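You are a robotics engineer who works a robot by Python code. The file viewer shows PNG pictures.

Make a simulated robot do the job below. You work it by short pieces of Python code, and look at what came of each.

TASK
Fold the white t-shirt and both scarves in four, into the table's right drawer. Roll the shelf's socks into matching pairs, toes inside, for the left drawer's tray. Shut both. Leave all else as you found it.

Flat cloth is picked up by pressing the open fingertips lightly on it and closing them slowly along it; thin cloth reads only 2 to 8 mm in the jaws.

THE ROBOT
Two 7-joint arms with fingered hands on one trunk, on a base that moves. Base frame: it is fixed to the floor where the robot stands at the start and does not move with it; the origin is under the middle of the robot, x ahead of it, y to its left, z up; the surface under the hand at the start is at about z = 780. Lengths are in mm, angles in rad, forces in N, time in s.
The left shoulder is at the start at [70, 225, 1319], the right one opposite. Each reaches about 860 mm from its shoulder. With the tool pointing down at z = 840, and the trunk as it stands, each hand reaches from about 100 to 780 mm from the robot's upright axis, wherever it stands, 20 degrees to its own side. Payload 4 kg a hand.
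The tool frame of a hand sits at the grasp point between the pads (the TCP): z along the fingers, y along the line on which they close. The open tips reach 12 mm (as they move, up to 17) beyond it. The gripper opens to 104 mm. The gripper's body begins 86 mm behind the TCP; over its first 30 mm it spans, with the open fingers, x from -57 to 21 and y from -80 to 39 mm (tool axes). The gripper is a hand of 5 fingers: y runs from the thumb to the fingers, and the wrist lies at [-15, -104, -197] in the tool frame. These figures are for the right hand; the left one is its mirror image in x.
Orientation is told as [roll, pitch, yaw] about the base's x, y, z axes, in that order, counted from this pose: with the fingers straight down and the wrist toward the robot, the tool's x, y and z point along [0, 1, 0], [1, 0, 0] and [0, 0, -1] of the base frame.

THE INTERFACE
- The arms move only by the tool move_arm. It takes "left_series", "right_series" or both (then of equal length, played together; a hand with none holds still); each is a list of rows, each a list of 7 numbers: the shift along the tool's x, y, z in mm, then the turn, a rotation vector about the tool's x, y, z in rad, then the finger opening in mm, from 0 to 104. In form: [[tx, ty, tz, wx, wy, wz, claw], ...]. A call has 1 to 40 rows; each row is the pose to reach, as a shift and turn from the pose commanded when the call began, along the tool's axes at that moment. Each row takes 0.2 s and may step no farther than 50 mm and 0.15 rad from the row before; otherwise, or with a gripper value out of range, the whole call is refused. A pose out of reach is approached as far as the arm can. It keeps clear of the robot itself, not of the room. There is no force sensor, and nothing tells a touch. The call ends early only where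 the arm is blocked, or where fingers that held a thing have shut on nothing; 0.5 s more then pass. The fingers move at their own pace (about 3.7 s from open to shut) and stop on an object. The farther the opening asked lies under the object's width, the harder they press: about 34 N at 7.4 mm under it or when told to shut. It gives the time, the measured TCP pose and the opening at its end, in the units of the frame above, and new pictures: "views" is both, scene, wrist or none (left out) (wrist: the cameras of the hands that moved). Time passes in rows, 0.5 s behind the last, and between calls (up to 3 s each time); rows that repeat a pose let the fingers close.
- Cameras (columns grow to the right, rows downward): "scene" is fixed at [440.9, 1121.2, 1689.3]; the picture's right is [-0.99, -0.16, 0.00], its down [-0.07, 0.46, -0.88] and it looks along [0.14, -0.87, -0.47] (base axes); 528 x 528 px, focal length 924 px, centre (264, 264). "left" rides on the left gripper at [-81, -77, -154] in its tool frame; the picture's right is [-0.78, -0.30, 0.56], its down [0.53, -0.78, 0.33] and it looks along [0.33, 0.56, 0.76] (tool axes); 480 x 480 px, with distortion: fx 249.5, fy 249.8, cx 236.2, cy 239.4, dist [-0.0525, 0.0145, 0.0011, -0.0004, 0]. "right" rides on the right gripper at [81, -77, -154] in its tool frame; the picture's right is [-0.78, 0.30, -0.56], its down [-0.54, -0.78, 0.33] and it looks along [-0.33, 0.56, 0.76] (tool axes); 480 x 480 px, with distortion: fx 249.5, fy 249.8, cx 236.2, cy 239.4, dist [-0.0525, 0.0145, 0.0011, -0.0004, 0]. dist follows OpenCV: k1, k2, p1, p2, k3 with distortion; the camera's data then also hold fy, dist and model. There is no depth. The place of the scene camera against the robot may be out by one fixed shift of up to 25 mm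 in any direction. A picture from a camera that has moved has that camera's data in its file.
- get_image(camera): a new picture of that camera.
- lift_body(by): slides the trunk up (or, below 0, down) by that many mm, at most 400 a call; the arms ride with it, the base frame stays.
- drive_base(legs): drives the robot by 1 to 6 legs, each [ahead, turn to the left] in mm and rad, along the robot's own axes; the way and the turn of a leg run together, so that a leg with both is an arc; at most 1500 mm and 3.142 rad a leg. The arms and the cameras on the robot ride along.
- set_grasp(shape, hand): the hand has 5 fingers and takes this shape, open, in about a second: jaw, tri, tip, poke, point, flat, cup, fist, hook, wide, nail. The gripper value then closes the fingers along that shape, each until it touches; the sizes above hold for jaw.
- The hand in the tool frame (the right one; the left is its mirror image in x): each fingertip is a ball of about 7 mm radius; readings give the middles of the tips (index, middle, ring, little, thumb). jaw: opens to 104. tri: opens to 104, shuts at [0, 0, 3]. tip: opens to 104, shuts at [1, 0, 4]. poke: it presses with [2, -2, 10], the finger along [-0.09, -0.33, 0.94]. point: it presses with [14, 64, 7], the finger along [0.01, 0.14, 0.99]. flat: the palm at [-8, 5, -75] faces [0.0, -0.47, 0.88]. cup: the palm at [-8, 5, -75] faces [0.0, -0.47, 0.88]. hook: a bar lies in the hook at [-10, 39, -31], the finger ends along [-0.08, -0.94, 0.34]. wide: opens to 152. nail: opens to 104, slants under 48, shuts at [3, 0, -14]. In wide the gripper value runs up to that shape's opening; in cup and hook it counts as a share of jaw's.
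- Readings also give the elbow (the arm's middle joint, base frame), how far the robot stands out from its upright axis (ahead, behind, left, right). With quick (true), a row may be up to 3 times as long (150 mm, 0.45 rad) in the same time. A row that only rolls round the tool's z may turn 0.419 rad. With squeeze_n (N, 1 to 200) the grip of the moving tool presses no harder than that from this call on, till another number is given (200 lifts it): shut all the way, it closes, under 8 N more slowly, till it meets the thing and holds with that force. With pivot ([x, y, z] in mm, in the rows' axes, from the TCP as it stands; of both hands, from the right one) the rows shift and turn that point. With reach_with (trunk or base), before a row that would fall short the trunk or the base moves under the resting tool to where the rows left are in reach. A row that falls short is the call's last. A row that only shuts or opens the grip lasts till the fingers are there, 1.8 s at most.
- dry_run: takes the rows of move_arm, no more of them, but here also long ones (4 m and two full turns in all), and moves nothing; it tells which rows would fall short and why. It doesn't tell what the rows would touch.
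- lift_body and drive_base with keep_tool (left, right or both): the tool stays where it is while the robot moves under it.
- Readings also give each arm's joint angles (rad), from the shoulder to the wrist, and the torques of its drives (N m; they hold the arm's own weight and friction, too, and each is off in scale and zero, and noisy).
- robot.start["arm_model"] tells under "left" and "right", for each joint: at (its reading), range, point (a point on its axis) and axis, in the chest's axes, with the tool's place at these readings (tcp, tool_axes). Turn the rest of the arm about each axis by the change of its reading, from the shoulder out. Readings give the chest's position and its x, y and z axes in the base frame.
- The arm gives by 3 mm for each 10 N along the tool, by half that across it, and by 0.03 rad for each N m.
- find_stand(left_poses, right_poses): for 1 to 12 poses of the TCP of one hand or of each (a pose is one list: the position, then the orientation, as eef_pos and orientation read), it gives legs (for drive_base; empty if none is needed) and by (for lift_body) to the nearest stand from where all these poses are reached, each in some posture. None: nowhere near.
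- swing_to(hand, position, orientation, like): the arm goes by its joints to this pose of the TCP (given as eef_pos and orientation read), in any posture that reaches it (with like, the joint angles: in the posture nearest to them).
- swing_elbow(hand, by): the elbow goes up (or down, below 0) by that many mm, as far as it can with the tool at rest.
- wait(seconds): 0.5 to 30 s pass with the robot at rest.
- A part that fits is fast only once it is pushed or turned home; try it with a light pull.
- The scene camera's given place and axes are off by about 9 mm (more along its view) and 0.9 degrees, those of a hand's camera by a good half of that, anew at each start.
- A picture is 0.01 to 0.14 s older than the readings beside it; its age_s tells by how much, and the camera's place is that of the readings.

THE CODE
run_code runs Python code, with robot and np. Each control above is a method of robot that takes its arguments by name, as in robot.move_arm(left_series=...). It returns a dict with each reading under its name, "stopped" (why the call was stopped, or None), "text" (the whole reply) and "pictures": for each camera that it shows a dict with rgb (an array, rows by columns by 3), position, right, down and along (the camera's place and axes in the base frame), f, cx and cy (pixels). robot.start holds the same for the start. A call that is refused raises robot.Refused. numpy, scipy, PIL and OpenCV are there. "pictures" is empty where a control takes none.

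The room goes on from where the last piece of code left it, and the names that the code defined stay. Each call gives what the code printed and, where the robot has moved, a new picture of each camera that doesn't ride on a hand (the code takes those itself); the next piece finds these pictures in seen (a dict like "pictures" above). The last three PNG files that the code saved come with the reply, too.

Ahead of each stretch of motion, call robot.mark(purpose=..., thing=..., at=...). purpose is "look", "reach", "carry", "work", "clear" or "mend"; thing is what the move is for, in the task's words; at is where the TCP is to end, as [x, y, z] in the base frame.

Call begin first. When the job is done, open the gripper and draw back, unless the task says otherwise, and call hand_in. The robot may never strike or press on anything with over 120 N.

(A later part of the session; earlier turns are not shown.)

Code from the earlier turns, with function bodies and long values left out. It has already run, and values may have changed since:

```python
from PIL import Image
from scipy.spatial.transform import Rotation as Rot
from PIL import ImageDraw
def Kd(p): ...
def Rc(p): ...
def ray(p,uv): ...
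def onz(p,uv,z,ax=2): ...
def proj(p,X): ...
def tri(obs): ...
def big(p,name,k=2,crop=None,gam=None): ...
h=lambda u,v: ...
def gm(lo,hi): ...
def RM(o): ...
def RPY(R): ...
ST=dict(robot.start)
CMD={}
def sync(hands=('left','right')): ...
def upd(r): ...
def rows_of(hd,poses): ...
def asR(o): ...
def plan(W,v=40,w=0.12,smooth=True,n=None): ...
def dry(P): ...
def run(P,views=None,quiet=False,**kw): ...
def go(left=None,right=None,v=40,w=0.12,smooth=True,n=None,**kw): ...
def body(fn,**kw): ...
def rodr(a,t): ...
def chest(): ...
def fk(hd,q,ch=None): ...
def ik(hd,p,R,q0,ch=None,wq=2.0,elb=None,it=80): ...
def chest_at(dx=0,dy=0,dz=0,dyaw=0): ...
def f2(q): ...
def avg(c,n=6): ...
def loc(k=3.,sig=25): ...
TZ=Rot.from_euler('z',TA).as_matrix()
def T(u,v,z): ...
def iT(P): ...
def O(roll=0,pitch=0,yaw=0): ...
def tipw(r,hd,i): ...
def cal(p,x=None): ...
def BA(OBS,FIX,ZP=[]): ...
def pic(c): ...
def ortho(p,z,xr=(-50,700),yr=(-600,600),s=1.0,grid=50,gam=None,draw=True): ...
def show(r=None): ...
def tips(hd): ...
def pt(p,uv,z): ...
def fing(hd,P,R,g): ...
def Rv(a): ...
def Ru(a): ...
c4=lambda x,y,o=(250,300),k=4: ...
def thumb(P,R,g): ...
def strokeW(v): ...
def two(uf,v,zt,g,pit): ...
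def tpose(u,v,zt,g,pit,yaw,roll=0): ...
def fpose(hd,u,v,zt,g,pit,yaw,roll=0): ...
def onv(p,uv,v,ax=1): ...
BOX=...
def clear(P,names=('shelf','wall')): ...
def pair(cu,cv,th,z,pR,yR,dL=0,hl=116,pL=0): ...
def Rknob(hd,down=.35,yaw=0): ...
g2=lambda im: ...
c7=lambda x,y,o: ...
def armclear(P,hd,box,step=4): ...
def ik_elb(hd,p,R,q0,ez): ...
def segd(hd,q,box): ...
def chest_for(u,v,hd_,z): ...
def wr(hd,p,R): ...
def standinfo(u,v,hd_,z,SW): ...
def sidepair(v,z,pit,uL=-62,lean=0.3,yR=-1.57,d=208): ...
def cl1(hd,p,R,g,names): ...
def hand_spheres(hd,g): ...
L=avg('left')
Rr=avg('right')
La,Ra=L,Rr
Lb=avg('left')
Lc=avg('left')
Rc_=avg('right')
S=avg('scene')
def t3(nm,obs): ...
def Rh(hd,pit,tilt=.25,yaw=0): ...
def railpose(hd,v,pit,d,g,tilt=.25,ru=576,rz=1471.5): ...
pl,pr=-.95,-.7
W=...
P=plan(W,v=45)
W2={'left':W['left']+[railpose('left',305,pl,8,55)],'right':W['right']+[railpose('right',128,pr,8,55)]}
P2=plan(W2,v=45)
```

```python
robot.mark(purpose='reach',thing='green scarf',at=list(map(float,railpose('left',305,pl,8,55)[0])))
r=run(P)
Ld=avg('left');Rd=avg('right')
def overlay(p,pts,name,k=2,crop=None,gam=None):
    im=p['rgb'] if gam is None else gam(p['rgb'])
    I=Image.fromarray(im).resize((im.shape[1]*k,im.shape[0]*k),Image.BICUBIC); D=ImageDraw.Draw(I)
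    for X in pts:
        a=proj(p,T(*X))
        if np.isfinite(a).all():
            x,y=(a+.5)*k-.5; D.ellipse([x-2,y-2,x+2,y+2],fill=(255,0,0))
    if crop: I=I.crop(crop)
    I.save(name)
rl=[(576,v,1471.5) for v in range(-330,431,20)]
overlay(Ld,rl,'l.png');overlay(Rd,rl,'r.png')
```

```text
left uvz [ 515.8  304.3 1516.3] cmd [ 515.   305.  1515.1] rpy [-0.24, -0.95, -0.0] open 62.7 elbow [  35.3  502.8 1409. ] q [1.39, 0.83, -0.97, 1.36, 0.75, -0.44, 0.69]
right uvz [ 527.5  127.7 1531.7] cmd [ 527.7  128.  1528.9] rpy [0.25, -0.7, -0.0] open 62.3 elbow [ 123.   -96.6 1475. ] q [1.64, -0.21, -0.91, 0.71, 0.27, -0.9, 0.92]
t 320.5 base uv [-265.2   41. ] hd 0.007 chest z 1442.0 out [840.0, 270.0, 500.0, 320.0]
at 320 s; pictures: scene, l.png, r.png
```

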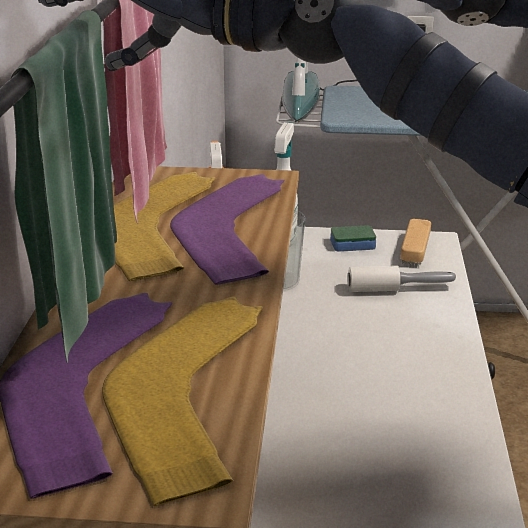

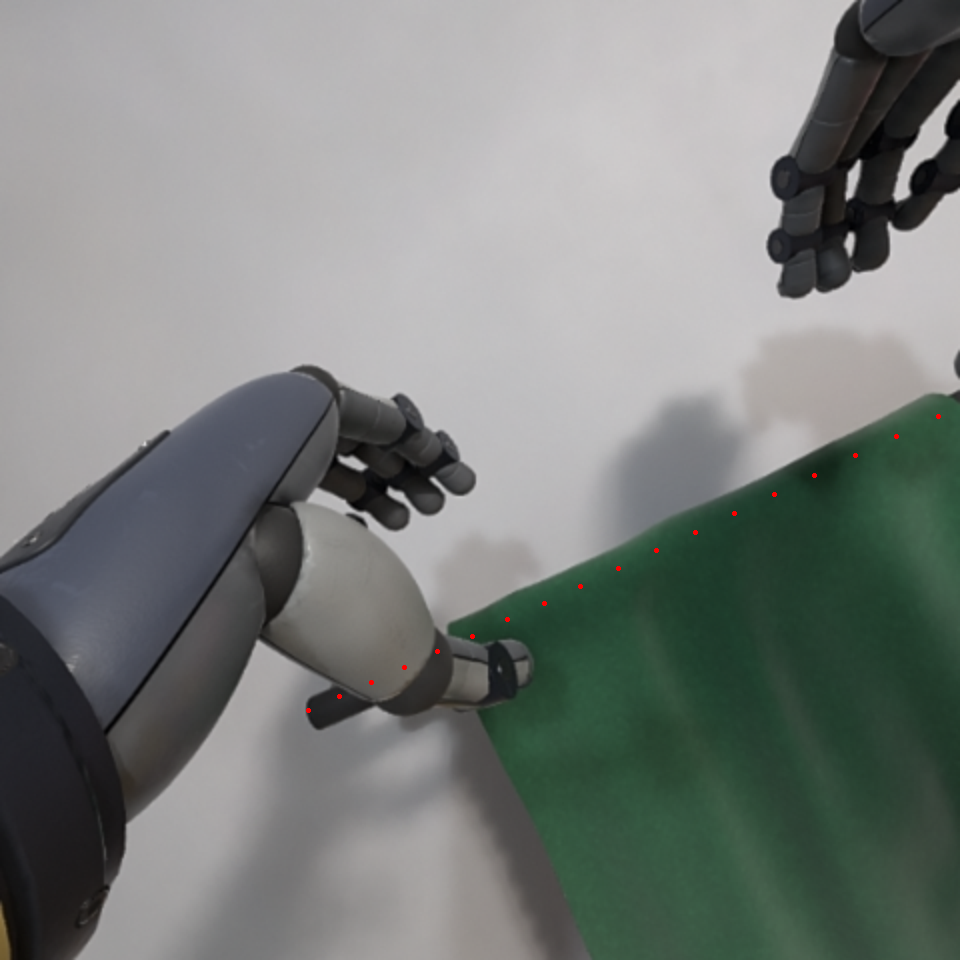

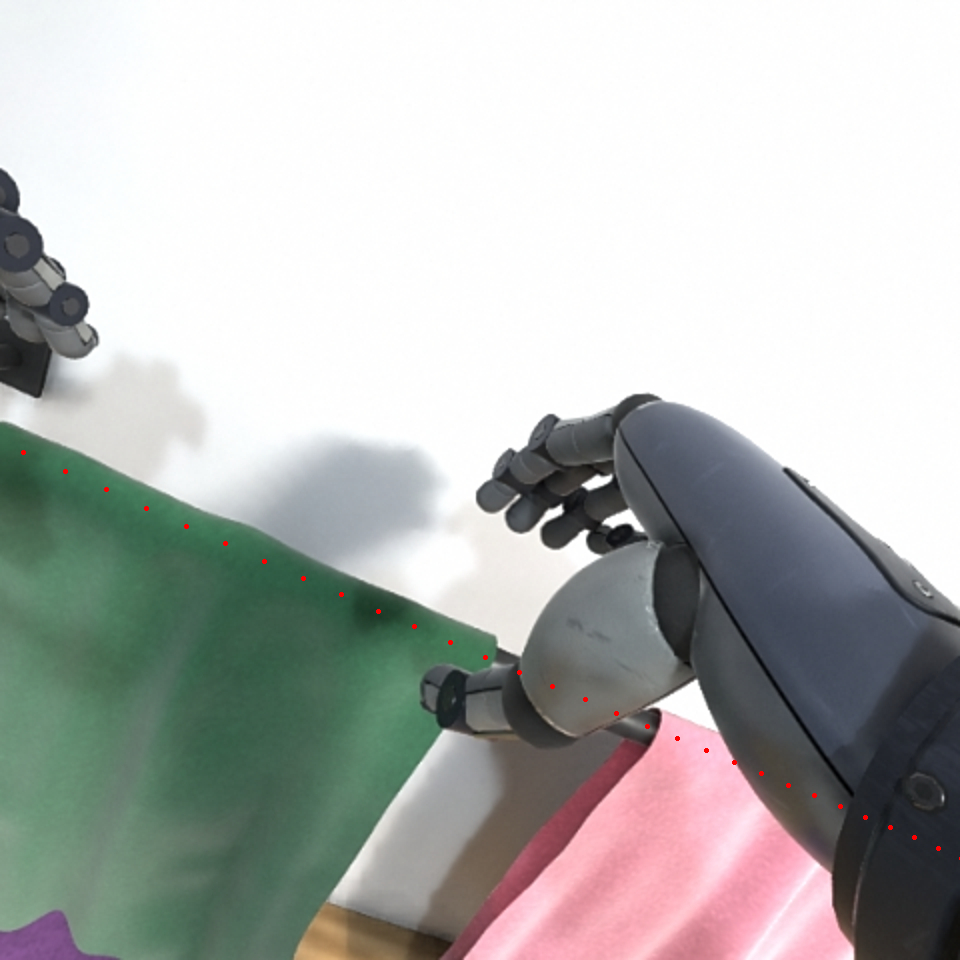

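```python
def fitrail(obs):
    A=[];b=[]
    for p,a in obs:
        o=iT(p['position']); d=ray(p,h(*a))@TZ; n=np.array([-d[2],d[0]]); n/=np.linalg.norm(n); A.append(n); b.append(n@o[[0,2]])
    x=np.linalg.lstsq(np.array(A),np.array(b),rcond=None)[0]; return x.round(1),(np.array(A)@x-b).round(1)
print('left cam',fitrail([(Lc,(171,329)),(Lc,(200,292)),(Lc,(450,16)),(Ld,(313,714)),(Ld,(345,701))]))
print('right cam',fitrail([(Rc_,(724,271)),(Rc_,(680,220)),(Rd,(645,727)),(Rd,(505,664))]))
big(Rd,'r.png',6,crop=(235,305,345,390));big(Ld,'l.png',6,crop=(140,300,260,375))
```

```text
left cam (array([ 571. , 1469.9]), array([-0. , -1.5,  1.5, -0.3,  0.3]))
right cam (array([ 576. , 1471.5]), array([ 0.6, -0.6,  0.9, -0.9]))
at 320 s; pictures: r.png, l.png
```

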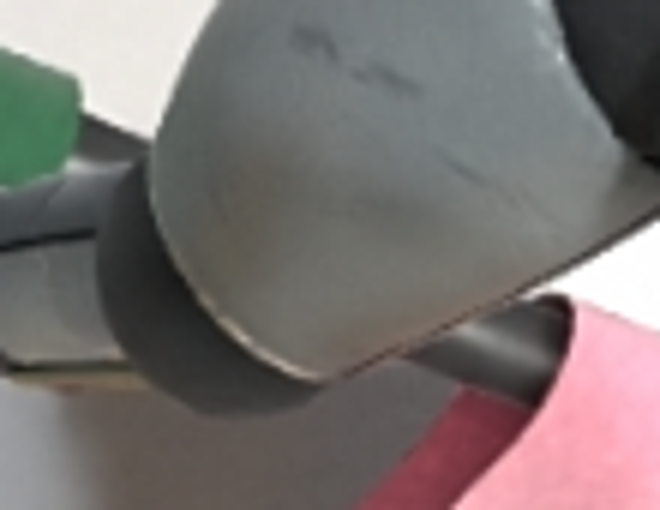

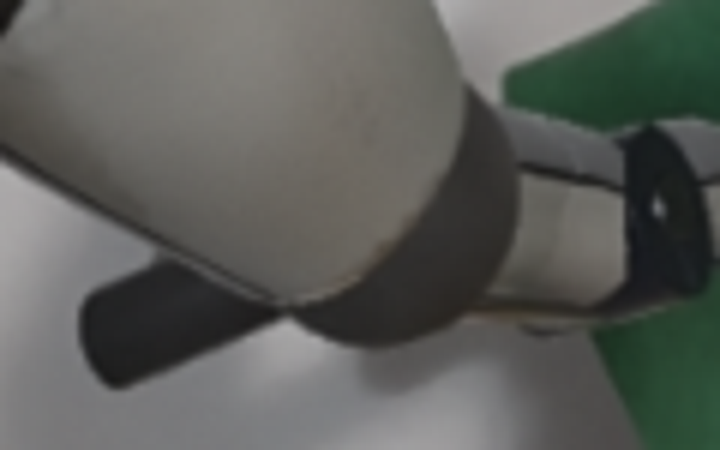

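```python
RU={'left':572.5,'right':575}; RZ=1470.5
def rp(hd,v,d,g): return railpose(hd,v,pl if hd=='left' else pr,d,g,ru=RU[hd],rz=RZ)
VV={'left':305,'right':128}
P=plan({hd:[rp(hd,VV[hd],-10,52),rp(hd,VV[hd],7,46),rp(hd,VV[hd],7,0),(None,None,None)] for hd in VV},v=[18,8,8,8],n=[0,0,9,1])
r=dry(P)
if 'short' not in r['text']: r=run(P,squeeze_n=10)
print(np.array(ST['left_fingertips']).round(1),np.array(ST['right_fingertips']).round(1))
Ld=avg('left');Rd=avg('right');big(Ld,'l.png',4,crop=(140,170,380,410));big(Rd,'r.png',4,crop=(120,170,360,410))
```

```text
16 rows: every row is in reach
left fingertips at the last pose, as now bent (base frame): [[829.0, 341.0, 1497.0], [831.0, 358.0, 1495.0], [831.0, 374.0, 1496.0], [823.0, 391.0, 1498.0], [785.0, 344.0, 1435.0]]
right fingertips at the last pose, as now bent (base frame): [[849.0, 179.0, 1491.0], [853.0, 163.0, 1488.0], [855.0, 146.0, 1488.0], [852.0, 129.0, 1495.0], [791.0, 169.0, 1441.0]]
left uvz [ 579.3  303.4 1466.4] cmd [ 578.2  305.  1466.4] rpy [-0.24, -0.95, -0.0] open 12.2 elbow [  70.4  463.  1410. ] q [1.43, 0.68, -1.11, 1.03, 0.87, -0.23, 0.55]
right uvz [ 576.6  125.1 1465.7] cmd [ 579.5  128.  1465.1] rpy [0.26, -0.72, 0.0] open 16.0 elbow [ 109.6  -62.5 1488. ] q [1.72, -0.3, -1.47, 0.28, 0.71, -0.52, 1.03]
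t 328.2 base uv [-265.2   41. ] hd 0.007 chest z 1441.3 out [870.0, 270.0, 460.0, 330.0]
[[ -5.5  15.2   3.8]
 [ 10.7  12.6   3. ]
 [ 28.3   9.3   0.7]
 [ 41.8  13.8 -11.8]
 [  0.1 -13.9   3. ]] [[  5.9  16.    3.4]
 [-10.6  14.3   3.3]
 [-28.9  14.1   0.8]
 [-42.6  15.7 -12.1]
 [  0.3 -12.9   2.6]]
at 328 s; pictures: scene, l.png, r.png
```

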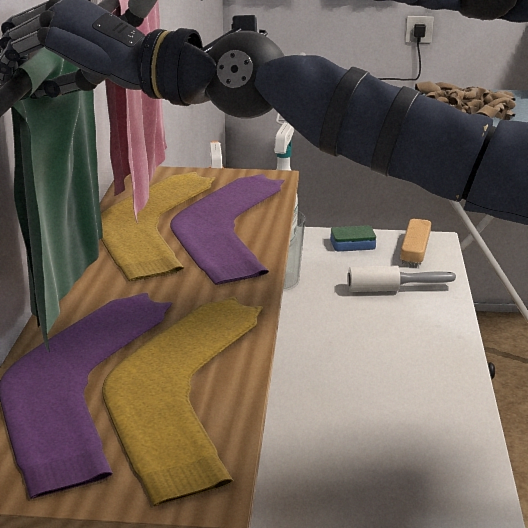

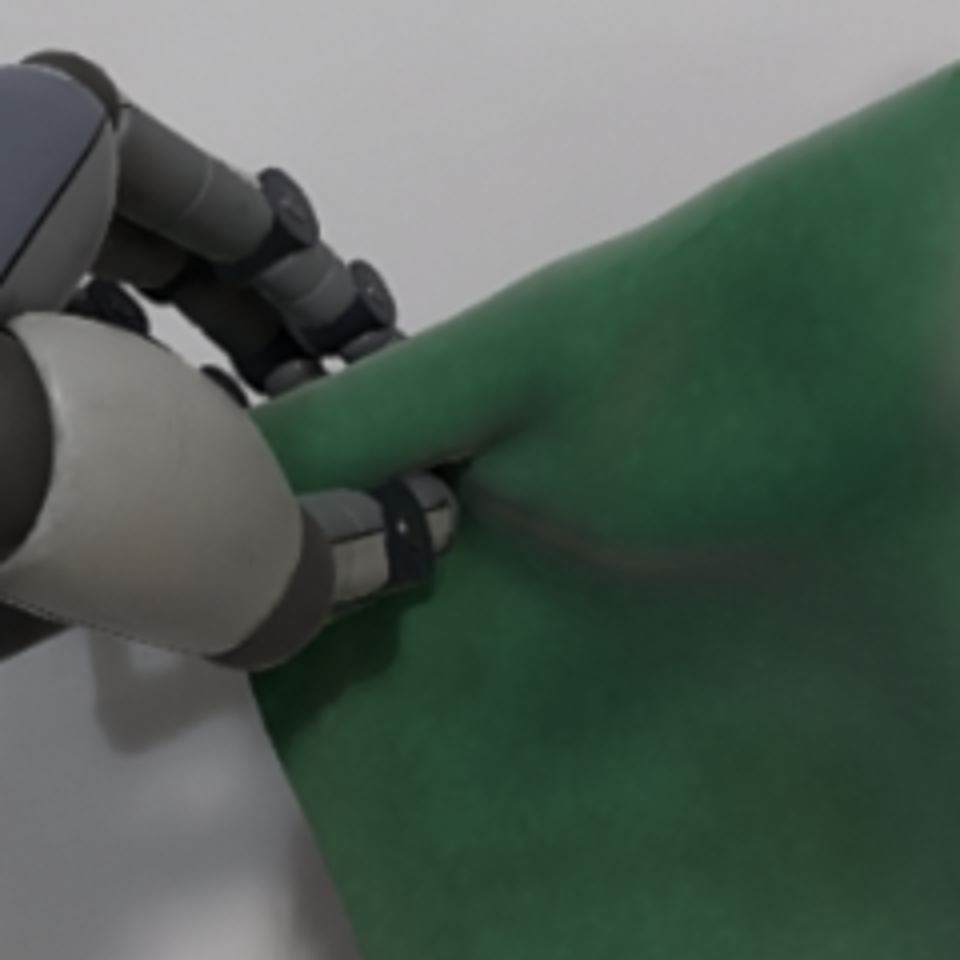

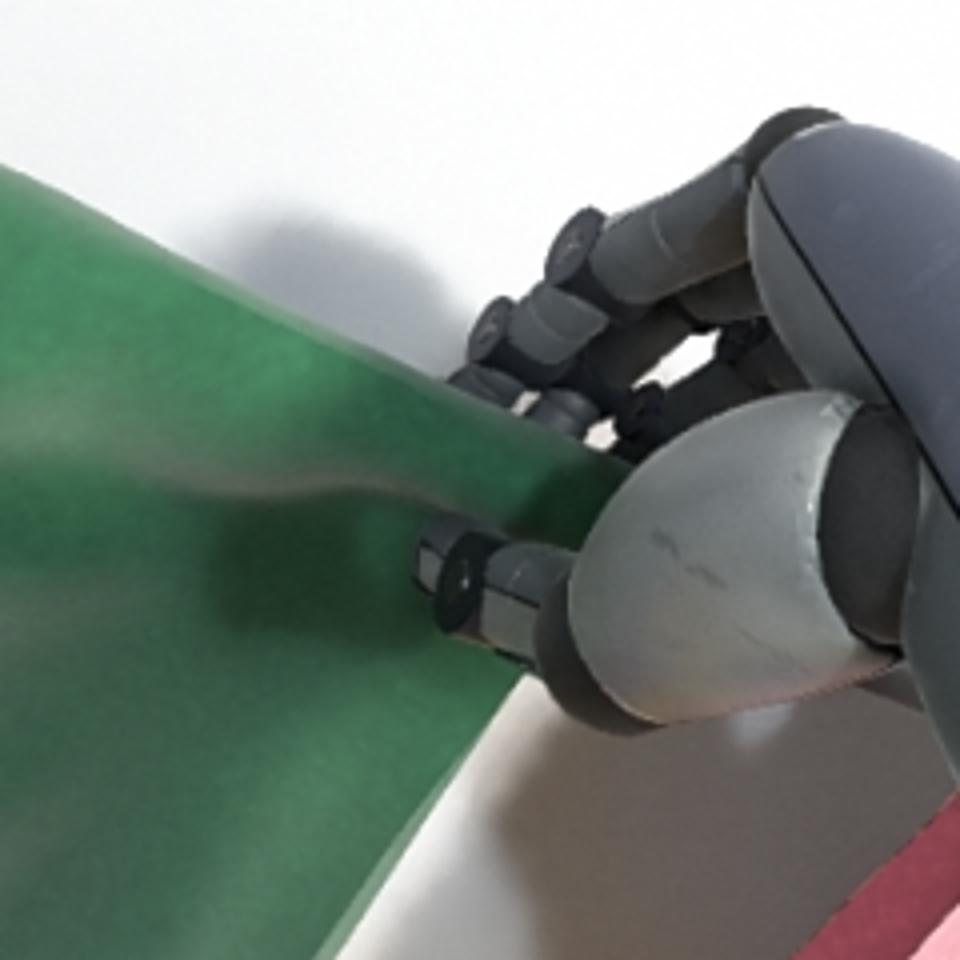

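```python
robot.mark(purpose='work',thing='green scarf',at=list(map(float,rp('left',305,-40,0)[0])))
P=plan({hd:[rp(hd,VV[hd],-8,0)] for hd in VV},v=2.2)
r=run(P)
print(np.array(ST['left_fingertips']).round(1)[:,1],np.array(ST['right_fingertips']).round(1)[:,1])
Ld=avg('left');Rd=avg('right');big(Ld,'l.png',4,crop=(140,170,380,410));big(Rd,'r.png',4,crop=(120,170,360,410))
```

```text
left uvz [ 578.4  303.1 1467.1] cmd [ 566.   305.  1475.2] rpy [-0.24, -0.95, -0.0] open 10.3 elbow [  68.4  464.1 1408. ] q [1.42, 0.69, -1.1, 1.04, 0.86, -0.24, 0.56]
right uvz [ 578.   125.5 1464.9] cmd [ 569.8  128.  1476.6] rpy [0.26, -0.72, 0.0] open 16.0 elbow [ 109.6  -62.5 1488. ] q [1.72, -0.3, -1.47, 0.28, 0.71, -0.52, 1.03]
t 329.2 base uv [-265.1   40.9] hd 0.007 chest z 1441.3 out [870.0, 270.0, 460.0, 330.0]
[ 14.   12.6   9.3  13.8 -13.9] [ 14.8  13.5  13.5  15.7 -12.7]
at 330 s; pictures: scene, l.png, r.png
```

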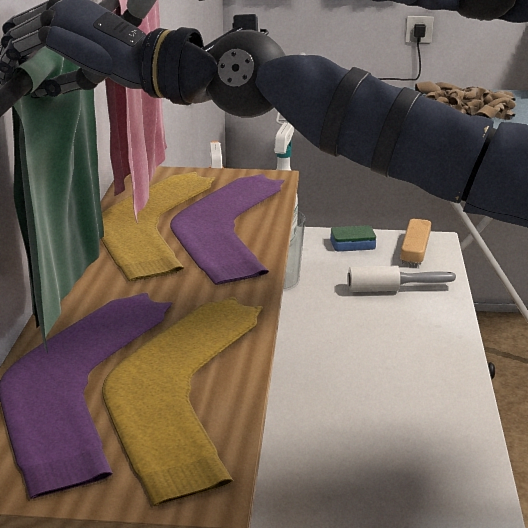

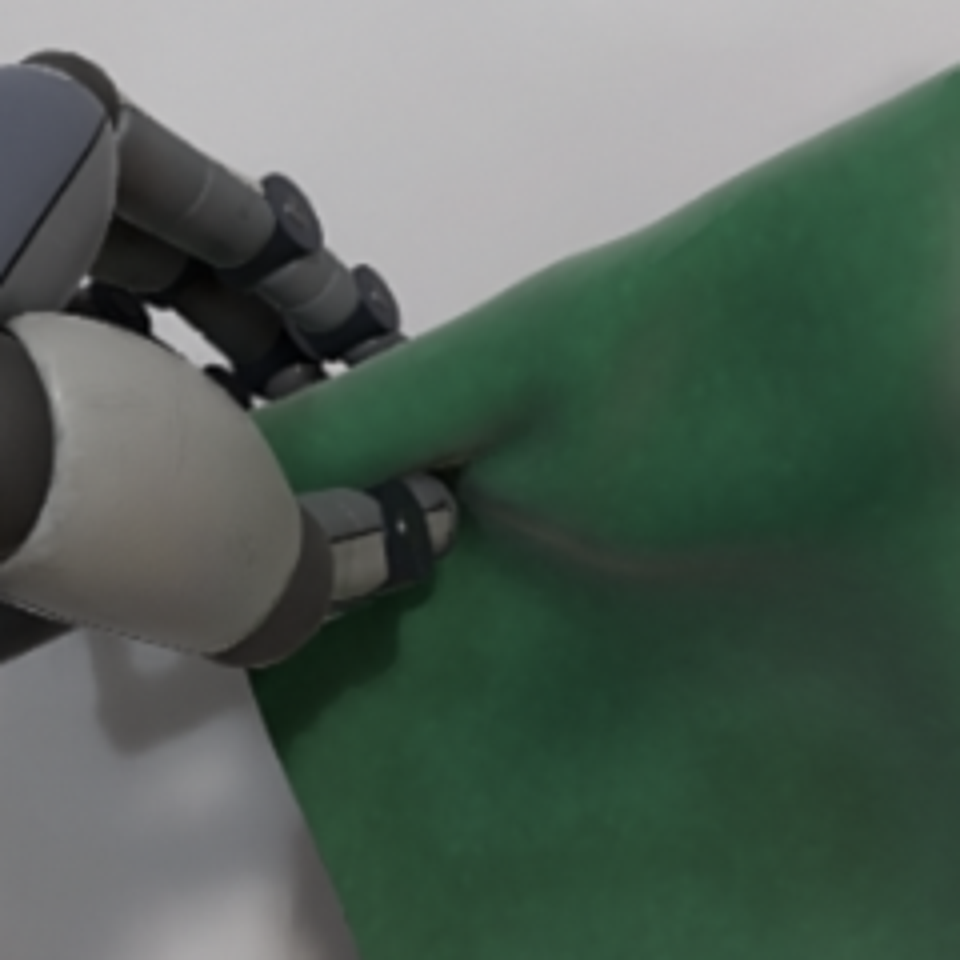

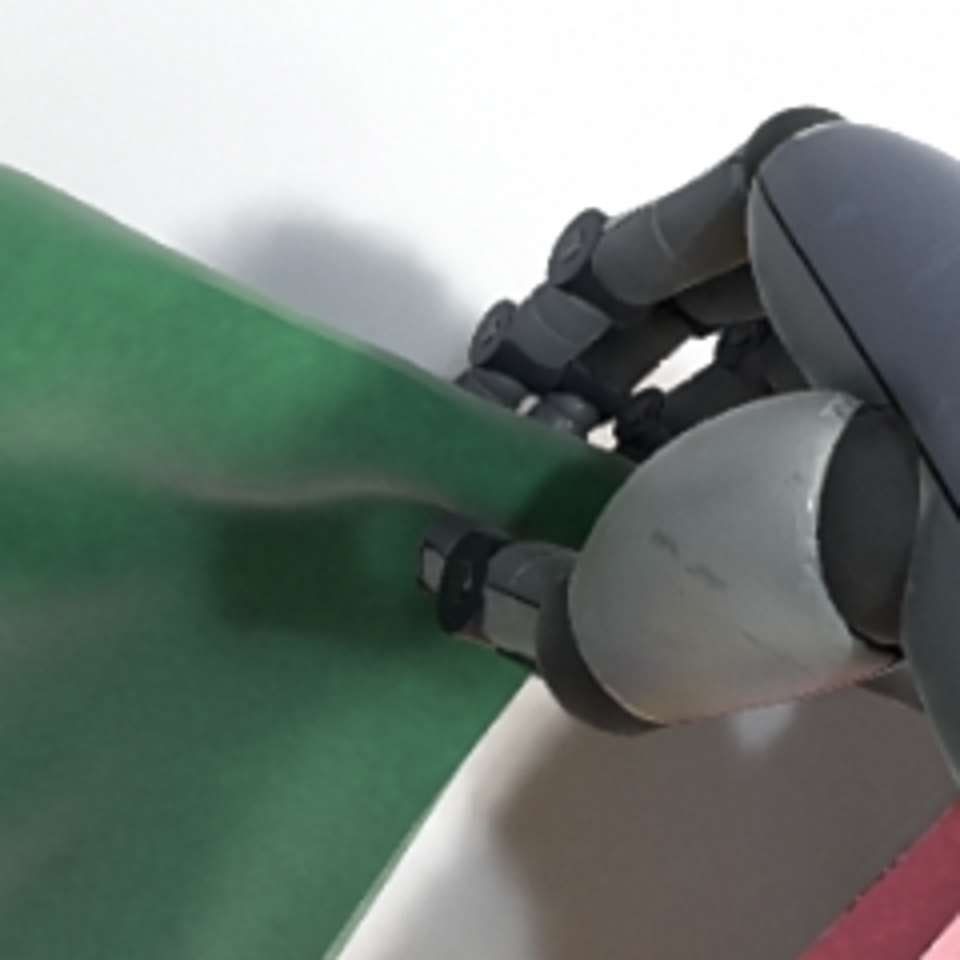

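```python
def truecmd(hands=('left','right')):
    r=robot.dry_run(**{hd+'_series':[[0,0,0,0,0,0,float(CMD[hd][2])]] for hd in hands})
    for hd in hands:
        F=np.array(r[hd+' fingertips at the last pose, as now bent (base frame)']); l=np.array(ST[hd+'_fingertips'])
        R=RM(ST[hd+'_orientation']); p=(F-l@R.T).mean(0); print(hd,'cmd',iT(p).round(1),'meas',iT(ST[hd+'_eef_pos']).round(1)); CMD[hd][0]=p
def run(P,views=None,quiet=False,**kw):
    N=len(next(iter(P.values()))); k=int(np.ceil(N/40)); sz=int(np.ceil(N/k))
    for a in range(0,N,sz):
        args={hd+'_series':rows_of(hd,ps[a:a+sz]) for hd,ps in P.items()}
        if views and a+sz>=N: args['views']=views
        r=robot.move_arm(**args,**kw); upd(r)
        sh=[(k_,v_) for k_,v_ in r.items() if 'out of reach' in k_]
        if r['stopped'] or sh:
            for hd,ps in P.items(): CMD[hd][2]=ps[a:a+sz][-1][2]
            sync(list(P)); print('ENDED EARLY:',r['stopped'],sh); r['early']=True; break
        for hd,ps in P.items(): CMD[hd]=list(ps[a:a+sz][-1])
    if not quiet: show(r)
    return r
truecmd()
P=plan({hd:[rp(hd,VV[hd],-8,0)] for hd in VV},v=2.2); r=dry(P)
P=plan({hd:[rp(hd,VV[hd],-40,0)] for hd in VV},v=5); r=dry(P)
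```

```text
left cmd [ 574.6  302.3 1470.1] meas [ 578.4  303.1 1467.1]
right cmd [ 578.7  126.4 1469.2] meas [ 578.   125.5 1464.9]
6 rows: right hand would fall short: row 4, 5 (row 4: the arm would meet the robot's body; short by 4.0 mm and 0.0 rad; another posture of the arm reaches the last pose; with reach_with the robot looks for a place from which the rows are in reach)
left fingertips at the last pose, as now bent (base frame): [[804.0, 341.0, 1485.0], [803.0, 358.0, 1482.0], [802.0, 374.0, 1478.0], [796.0, 392.0, 1487.0], [787.0, 347.0, 1462.0]]
right fingertips at the last pose, as now bent (base frame): [[822.0, 179.0, 1484.0], [825.0, 162.0, 1481.0], [827.0, 146.0, 1479.0], [824.0, 129.0, 1487.0], [801.0, 170.0, 1466.0]]
9 rows: right hand would fall short: row 2 (row 2: the arm would meet the robot's body; short by 4.0 mm and 0.0 rad; another posture of the arm reaches the last pose; with reach_with the robot looks for a place from which the rows are in reach)
left fingertips at the last pose, as now bent (base frame): [[778.0, 339.0, 1504.0], [777.0, 357.0, 1500.0], [776.0, 373.0, 1497.0], [770.0, 390.0, 1505.0], [761.0, 345.0, 1481.0]]
right fingertips at the last pose, as now bent (base frame): [[802.0, 177.0, 1509.0], [804.0, 161.0, 1505.0], [806.0, 144.0, 1503.0], [804.0, 127.0, 1512.0], [781.0, 168.0, 1491.0]]
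at 330 s; pictures: scene
```

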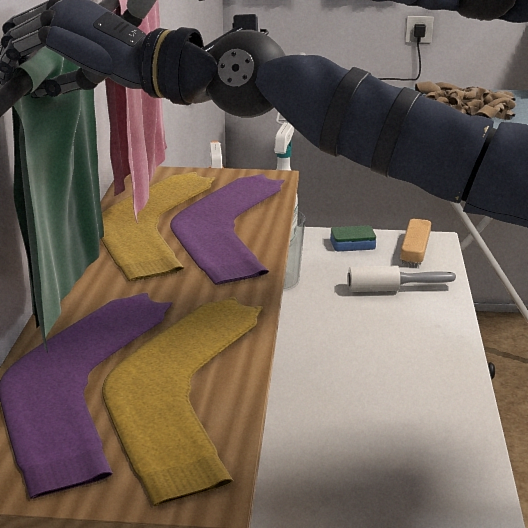

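```python
def rp2(hd,v,d,g,tilt,pit=None): return railpose(hd,v,pit if pit is not None else (pl if hd=='left' else pr),d,g,tilt=tilt,ru=RU[hd],rz=RZ)
for t1,t2 in ((.3,.36),(.34,.42),(.38,.45)):
    P=plan({'left':[rp2('left',304,-4,0,.25),rp2('left',304,-22,0,.25),rp2('left',304,-45,0,.25)],'right':[rp2('right',127,-4,0,t1),rp2('right',127,-22,0,t2),rp2('right',127,-45,0,t2)]},v=[2,2.2,6],w=.03); r=dry(P)
```

```text
16 rows: every row is in reach
left fingertips at the last pose, as now bent (base frame): [[774.0, 337.0, 1506.0], [773.0, 355.0, 1503.0], [772.0, 371.0, 1500.0], [766.0, 389.0, 1508.0], [757.0, 343.0, 1484.0]]
right fingertips at the last pose, as now bent (base frame): [[798.0, 176.0, 1513.0], [802.0, 160.0, 1508.0], [805.0, 144.0, 1505.0], [804.0, 126.0, 1512.0], [778.0, 168.0, 1494.0]]
16 rows: every row is in reach
left fingertips at the last pose, as now bent (base frame): [[774.0, 337.0, 1506.0], [773.0, 355.0, 1503.0], [772.0, 371.0, 1500.0], [766.0, 389.0, 1508.0], [757.0, 343.0, 1484.0]]
right fingertips at the last pose, as now bent (base frame): [[798.0, 176.0, 1513.0], [802.0, 161.0, 1508.0], [806.0, 145.0, 1503.0], [805.0, 126.0, 1510.0], [778.0, 168.0, 1494.0]]
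17 rows: every row is in reach
left fingertips at the last pose, as now bent (base frame): [[774.0, 337.0, 1506.0], [773.0, 355.0, 1503.0], [772.0, 371.0, 1500.0], [766.0, 389.0, 1508.0], [757.0, 343.0, 1484.0]]
right fingertips at the last pose, as now bent (base frame): [[798.0, 176.0, 1513.0], [802.0, 161.0, 1508.0], [806.0, 145.0, 1503.0], [806.0, 127.0, 1509.0], [778.0, 168.0, 1494.0]]
at 330 s; pictures: scene
```

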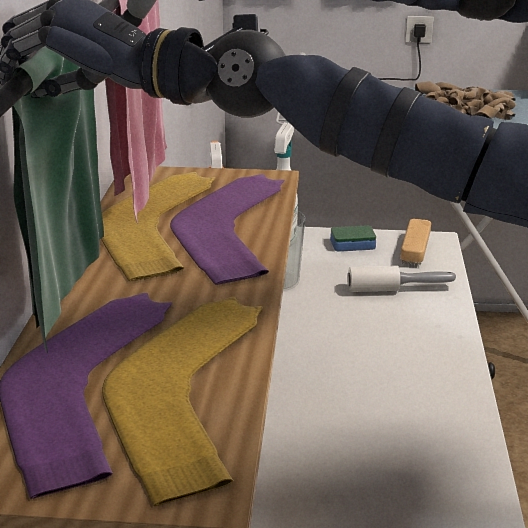

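```python
P=plan({'left':[rp2('left',304,-4,0,.25),rp2('left',304,-10,0,.25)],'right':[rp2('right',127,-4,0,.31),rp2('right',127,-10,0,.34)]},v=2,w=.03); r=dry(P)
if 'short' not in r['text']: r=run(P)
print(np.array(ST['left_fingertips']).round(1)[:,1],np.array(ST['right_fingertips']).round(1)[:,1])
Ld=avg('left');Rd=avg('right');big(Ld,'l.png',4,crop=(140,170,380,410));big(Rd,'r.png',4,crop=(120,170,360,410))
```

```text
7 rows: every row is in reach
left fingertips at the last pose, as now bent (base frame): [[802.0, 339.0, 1486.0], [802.0, 357.0, 1483.0], [800.0, 373.0, 1479.0], [794.0, 391.0, 1488.0], [785.0, 345.0, 1463.0]]
right fingertips at the last pose, as now bent (base frame): [[821.0, 178.0, 1486.0], [824.0, 162.0, 1482.0], [827.0, 145.0, 1478.0], [826.0, 128.0, 1486.0], [800.0, 169.0, 1468.0]]
left uvz [ 577.   303.5 1467. ] cmd [ 564.4  304.  1476.3] rpy [-0.24, -0.94, -0.0] open 8.9 elbow [  63.   471.6 1406. ] q [1.41, 0.71, -1.07, 1.1, 0.84, -0.27, 0.58]
right uvz [ 579.6  127.  1467.6] cmd [ 568.6  127.  1478.1] rpy [0.34, -0.7, -0.0] open 14.2 elbow [ 118.6  -89.3 1492. ] q [1.73, -0.22, -1.51, 0.43, 0.76, -0.52, 1.1]
t 331.5 base uv [-265.1   40.9] hd 0.007 chest z 1441.1 out [880.0, 270.0, 470.0, 320.0]
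[ 15.6  13.6  10.2  13.3 -13.2] [ 11.9  11.8  11.2  14.2 -15.5]
at 331 s; pictures: scene, l.png, r.png
```

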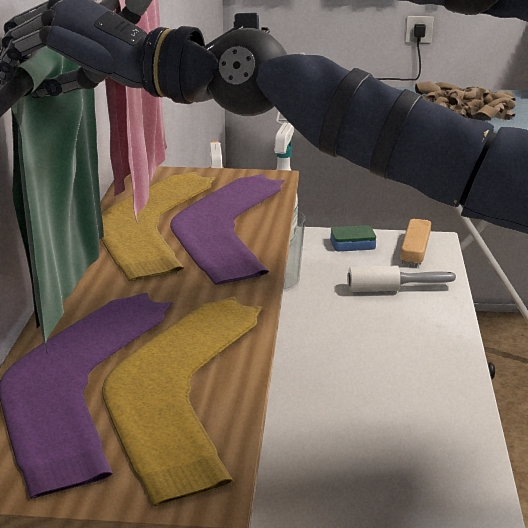

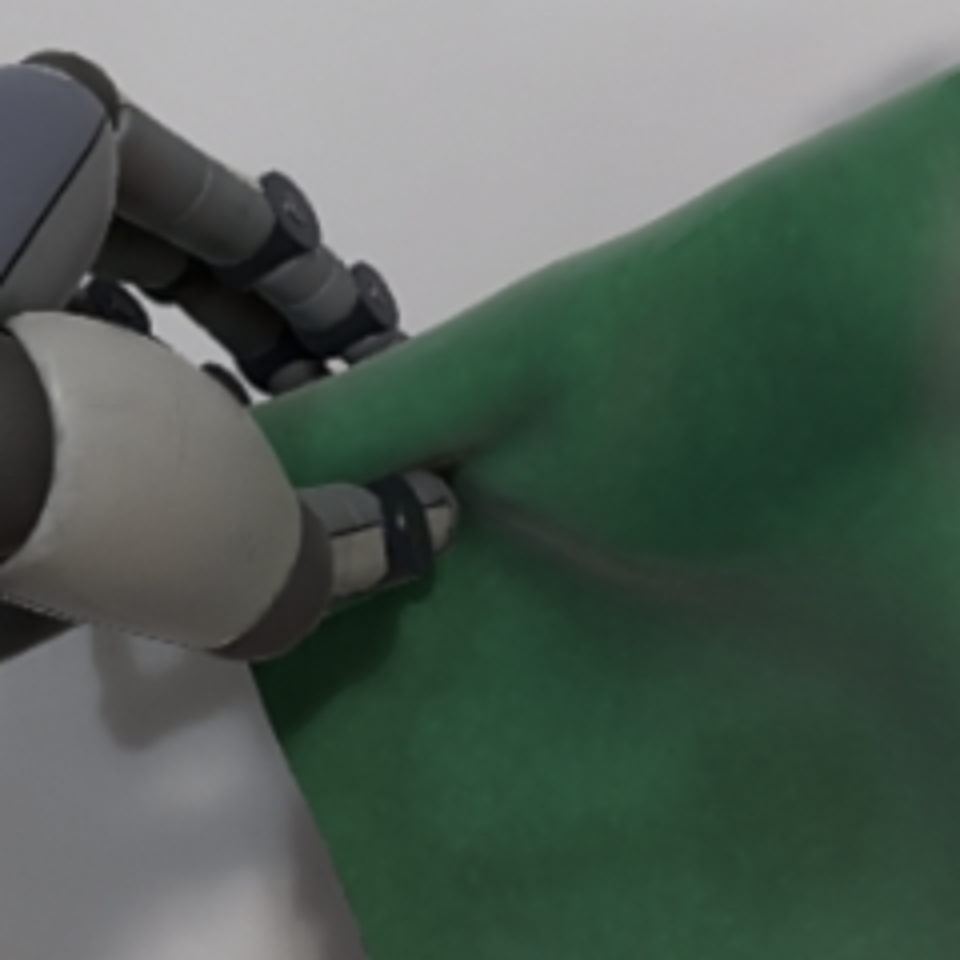

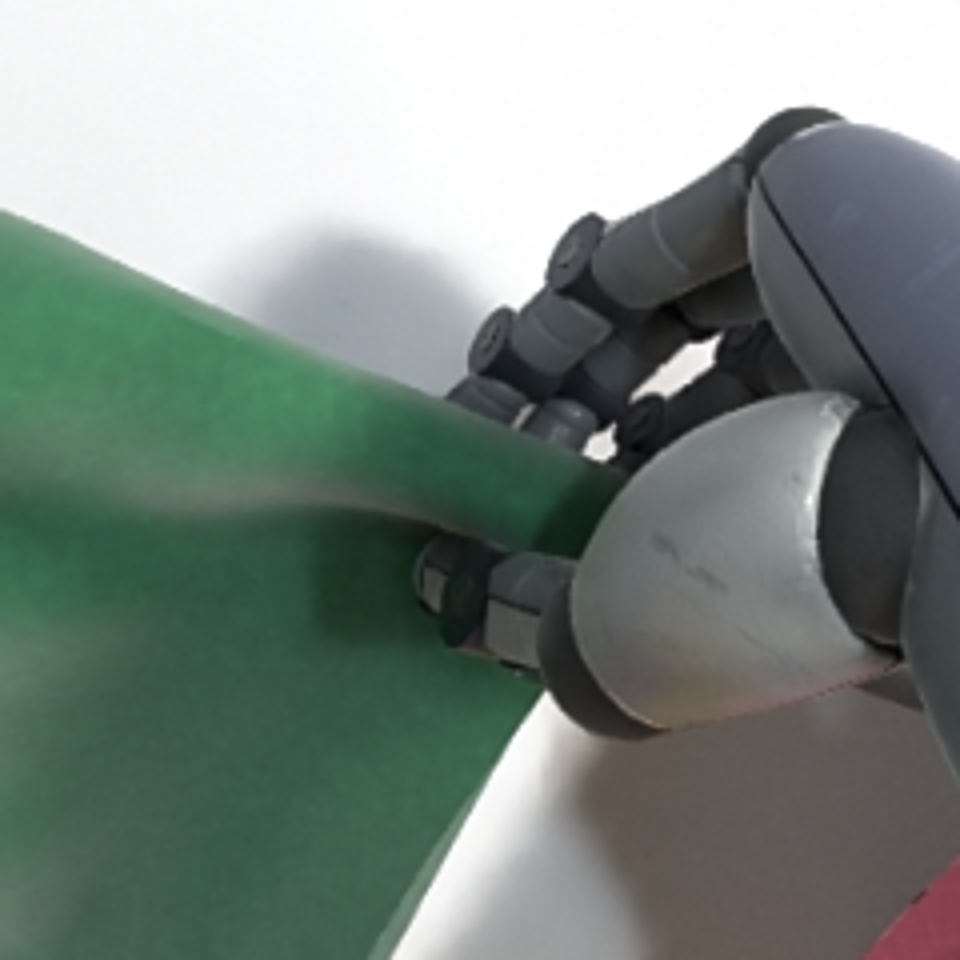

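```python
robot.mark(purpose='mend',thing='green scarf',at=list(map(float,rp('left',305,3,0)[0])))
P=plan({'left':[rp2('left',304,3,0,.25),(None,None,None)],'right':[rp2('right',127,3,0,.34),(None,None,None)]},v=4,n=[0,2]); r=dry(P)
if 'short' not in r['text']: r=run(P,squeeze_n=2)
def dinfo():
    for hd in('left','right'):
        z=O(0,pl if hd=='left' else pr,0)[:,2]; y=O(0,pl if hd=='left' else pr,0)[:,1]; c=T(RU[hd],0,RZ); p=np.array(ST[hd+'_eef_pos'])
        print(hd,'d %.1f cmd %.1f  y %.1f'%((p-c)@z,(CMD[hd][0]-c)@z,(p-c)@y),'open',ST[hd+'_opening'],np.array(ST[hd+'_fingertips'])[:,1],np.array(ST[hd+'_fingertips'])[:,2])
dinfo()
```

```text
6 rows: every row is in reach
left fingertips at the last pose, as now bent (base frame): [[813.0, 341.0, 1479.0], [814.0, 358.0, 1476.0], [812.0, 375.0, 1473.0], [805.0, 391.0, 1481.0], [796.0, 346.0, 1457.0]]
right fingertips at the last pose, as now bent (base frame): [[826.0, 178.0, 1475.0], [830.0, 162.0, 1471.0], [833.0, 146.0, 1468.0], [833.0, 128.0, 1475.0], [807.0, 169.0, 1455.0]]
left uvz [ 578.   303.6 1468. ] cmd [ 574.9  304.  1468.8] rpy [-0.24, -0.95, -0.0] open 7.4 elbow [  67.5  465.2 1409. ] q [1.42, 0.69, -1.1, 1.04, 0.87, -0.23, 0.55]
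right uvz [ 578.7  127.2 1466. ] cmd [ 576.9  127.  1468.2] rpy [0.34, -0.71, -0.01] open 14.2 elbow [ 113.6  -74.8 1487. ] q [1.72, -0.27, -1.5, 0.32, 0.79, -0.47, 1.04]
t 333.6 base uv [-265.1   40.9] hd 0.007 chest z 1441.0 out [880.0, 270.0, 460.0, 320.0]
left d 5.9 cmd 3.0  y 1.2 open 7.4 [ 13.9  11.6   8.5  13.1 -15.8] [  5.5   3.5   1.  -11.7   3.6]
right d 5.8 cmd 3.0  y -0.0 open 14.2 [ 14.   13.6  11.2  14.2 -14.8] [  4.5   2.7  -0.1 -12.4   3.4]
at 334 s; pictures: scene
```

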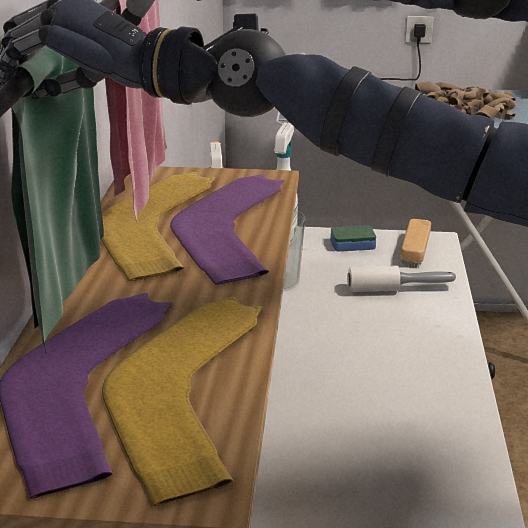

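```python
robot.mark(purpose='work',thing='green scarf',at=list(map(float,rp('left',305,-30,0)[0])))
P={hd:[rp2(hd,v_,d,19,t_) for d in (3,3,2,0,-2,-4,-6,-8,-10)] for hd,v_,t_ in (('left',304,.25),('right',127,.34))}
r=dry(P)
if 'short' not in r['text']: r=run(P,squeeze_n=10,quiet=True)
dinfo()
Ld=avg('left');Rd=avg('right');big(Ld,'l.png',4,crop=(140,170,380,410));big(Rd,'r.png',4,crop=(120,170,360,410))
```

```text
9 rows: every row is in reach
left fingertips at the last pose, as now bent (base frame): [[802.0, 339.0, 1486.0], [802.0, 357.0, 1482.0], [801.0, 374.0, 1479.0], [794.0, 391.0, 1488.0], [785.0, 345.0, 1462.0]]
right fingertips at the last pose, as now bent (base frame): [[820.0, 178.0, 1485.0], [824.0, 162.0, 1482.0], [825.0, 145.0, 1478.0], [825.0, 128.0, 1485.0], [799.0, 169.0, 1466.0]]
left d -9.5 cmd -10.0  y 0.2 open 20.1 [ 17.5  16.7  16.7  19.2 -17.7] [  4.3   3.8   0.5 -12.3   3.8]
right d -10.3 cmd -10.0  y 0.7 open 17.9 [ 16.9  17.   16.9  18.6 -17. ] [  3.9   3.6   0.1 -12.9   3. ]
at 338 s; pictures: scene, l.png, r.png
```

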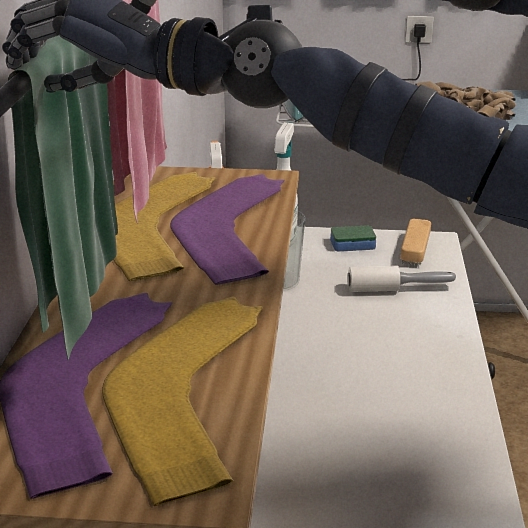

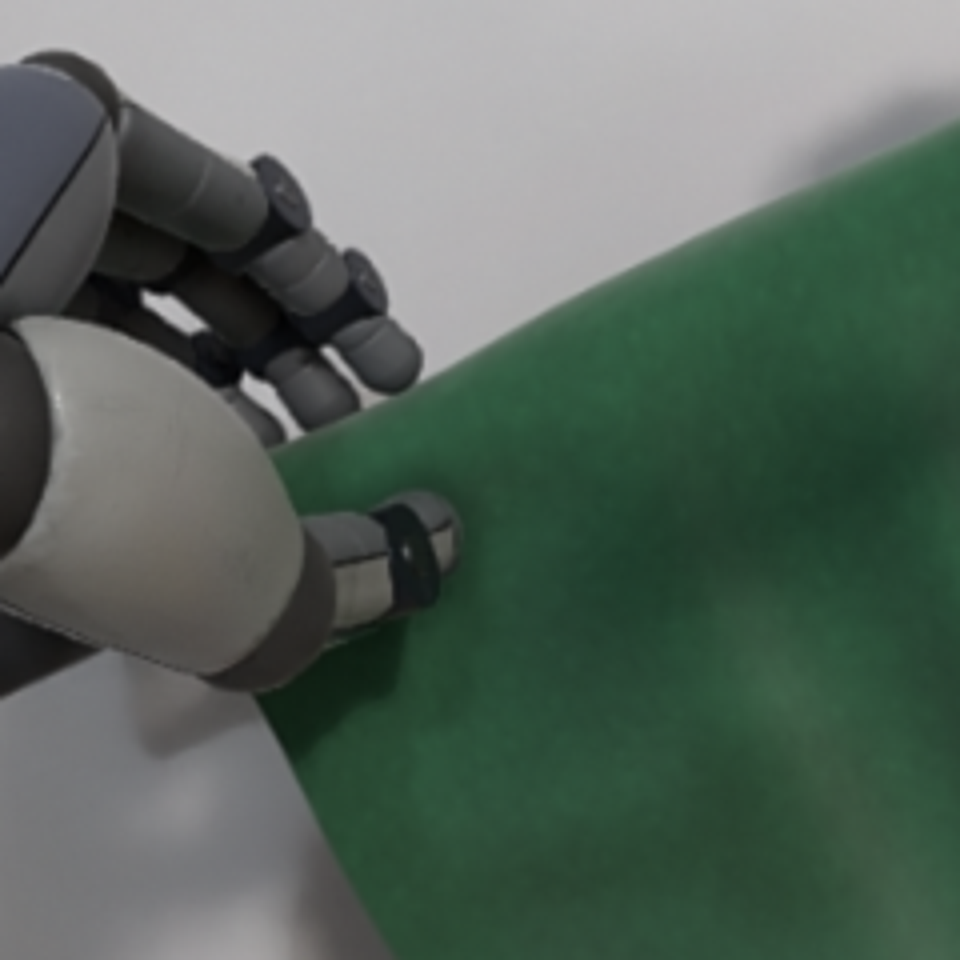

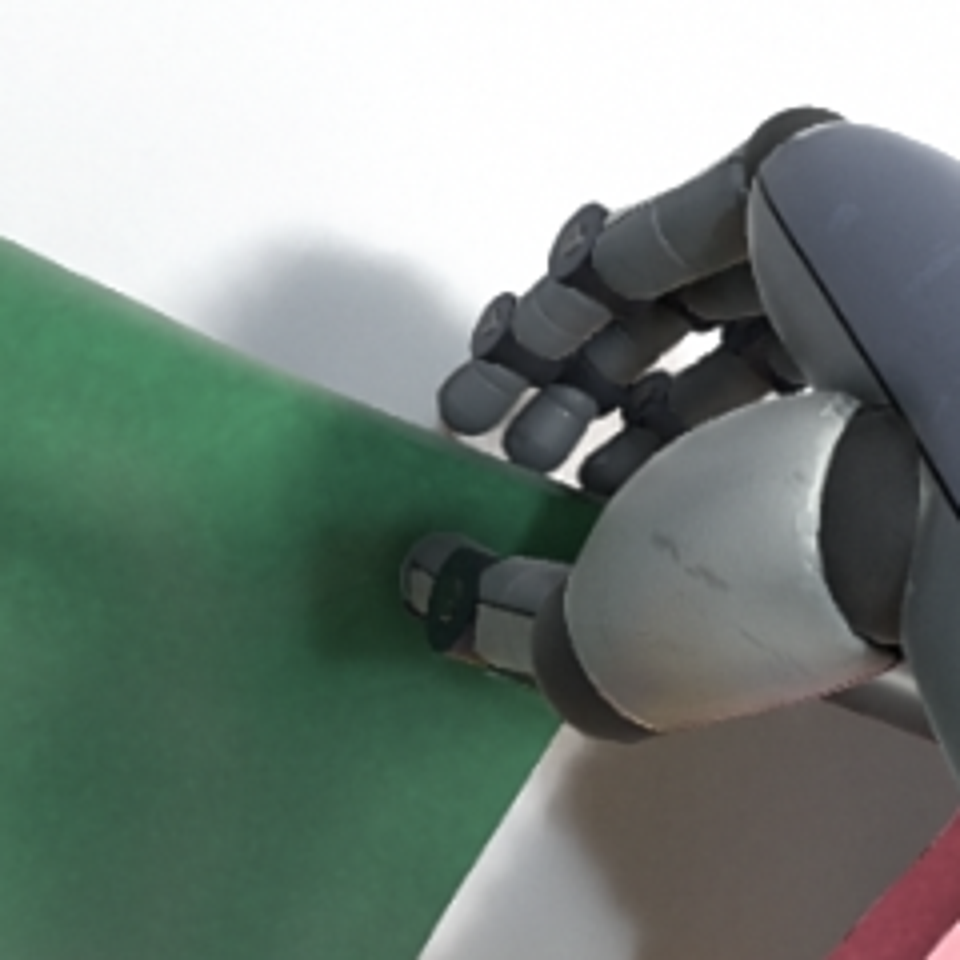

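```python
robot.mark(purpose='mend',thing='green scarf',at=list(map(float,rp('left',305,-24,0)[0])))
seq=[(-6,23),(-3,23),(-3,23),(-3,0),(-3,0)]+[(d,0) for d in np.arange(-4,-14.1,-1.0)]
P={hd:[rp2(hd,v_,d,g,t_) for d,g in seq] for hd,v_,t_ in (('left',304,.25),('right',127,.34))}
r=dry(P)
if 'short' not in r['text']: r=run(P,squeeze_n=8,quiet=True)
dinfo();print(ST['t'])
Ld=avg('left');Rd=avg('right');big(Ld,'l.png',4,crop=(140,170,380,410));big(Rd,'r.png',4,crop=(120,170,360,410))
```

```text
16 rows: every row is in reach
left fingertips at the last pose, as now bent (base frame): [[800.0, 340.0, 1491.0], [802.0, 357.0, 1489.0], [801.0, 374.0, 1489.0], [794.0, 391.0, 1495.0], [780.0, 345.0, 1463.0]]
right fingertips at the last pose, as now bent (base frame): [[820.0, 178.0, 1490.0], [824.0, 162.0, 1486.0], [827.0, 145.0, 1485.0], [825.0, 128.0, 1491.0], [795.0, 170.0, 1468.0]]
left d -17.9 cmd -14.0  y 2.1 open 7.0 [ 5.8  9.2  9.2  6.3 -8.5] [  3.2   4.   -0.8 -12.9   1.6]
right d -17.2 cmd -14.0  y 0.6 open 9.1 [ 7.5 12.5 12.8  9.9 -7.3] [  2.3   3.7   0.9 -12.2   1.6]
342.7
at 344 s; pictures: scene, l.png, r.png
```

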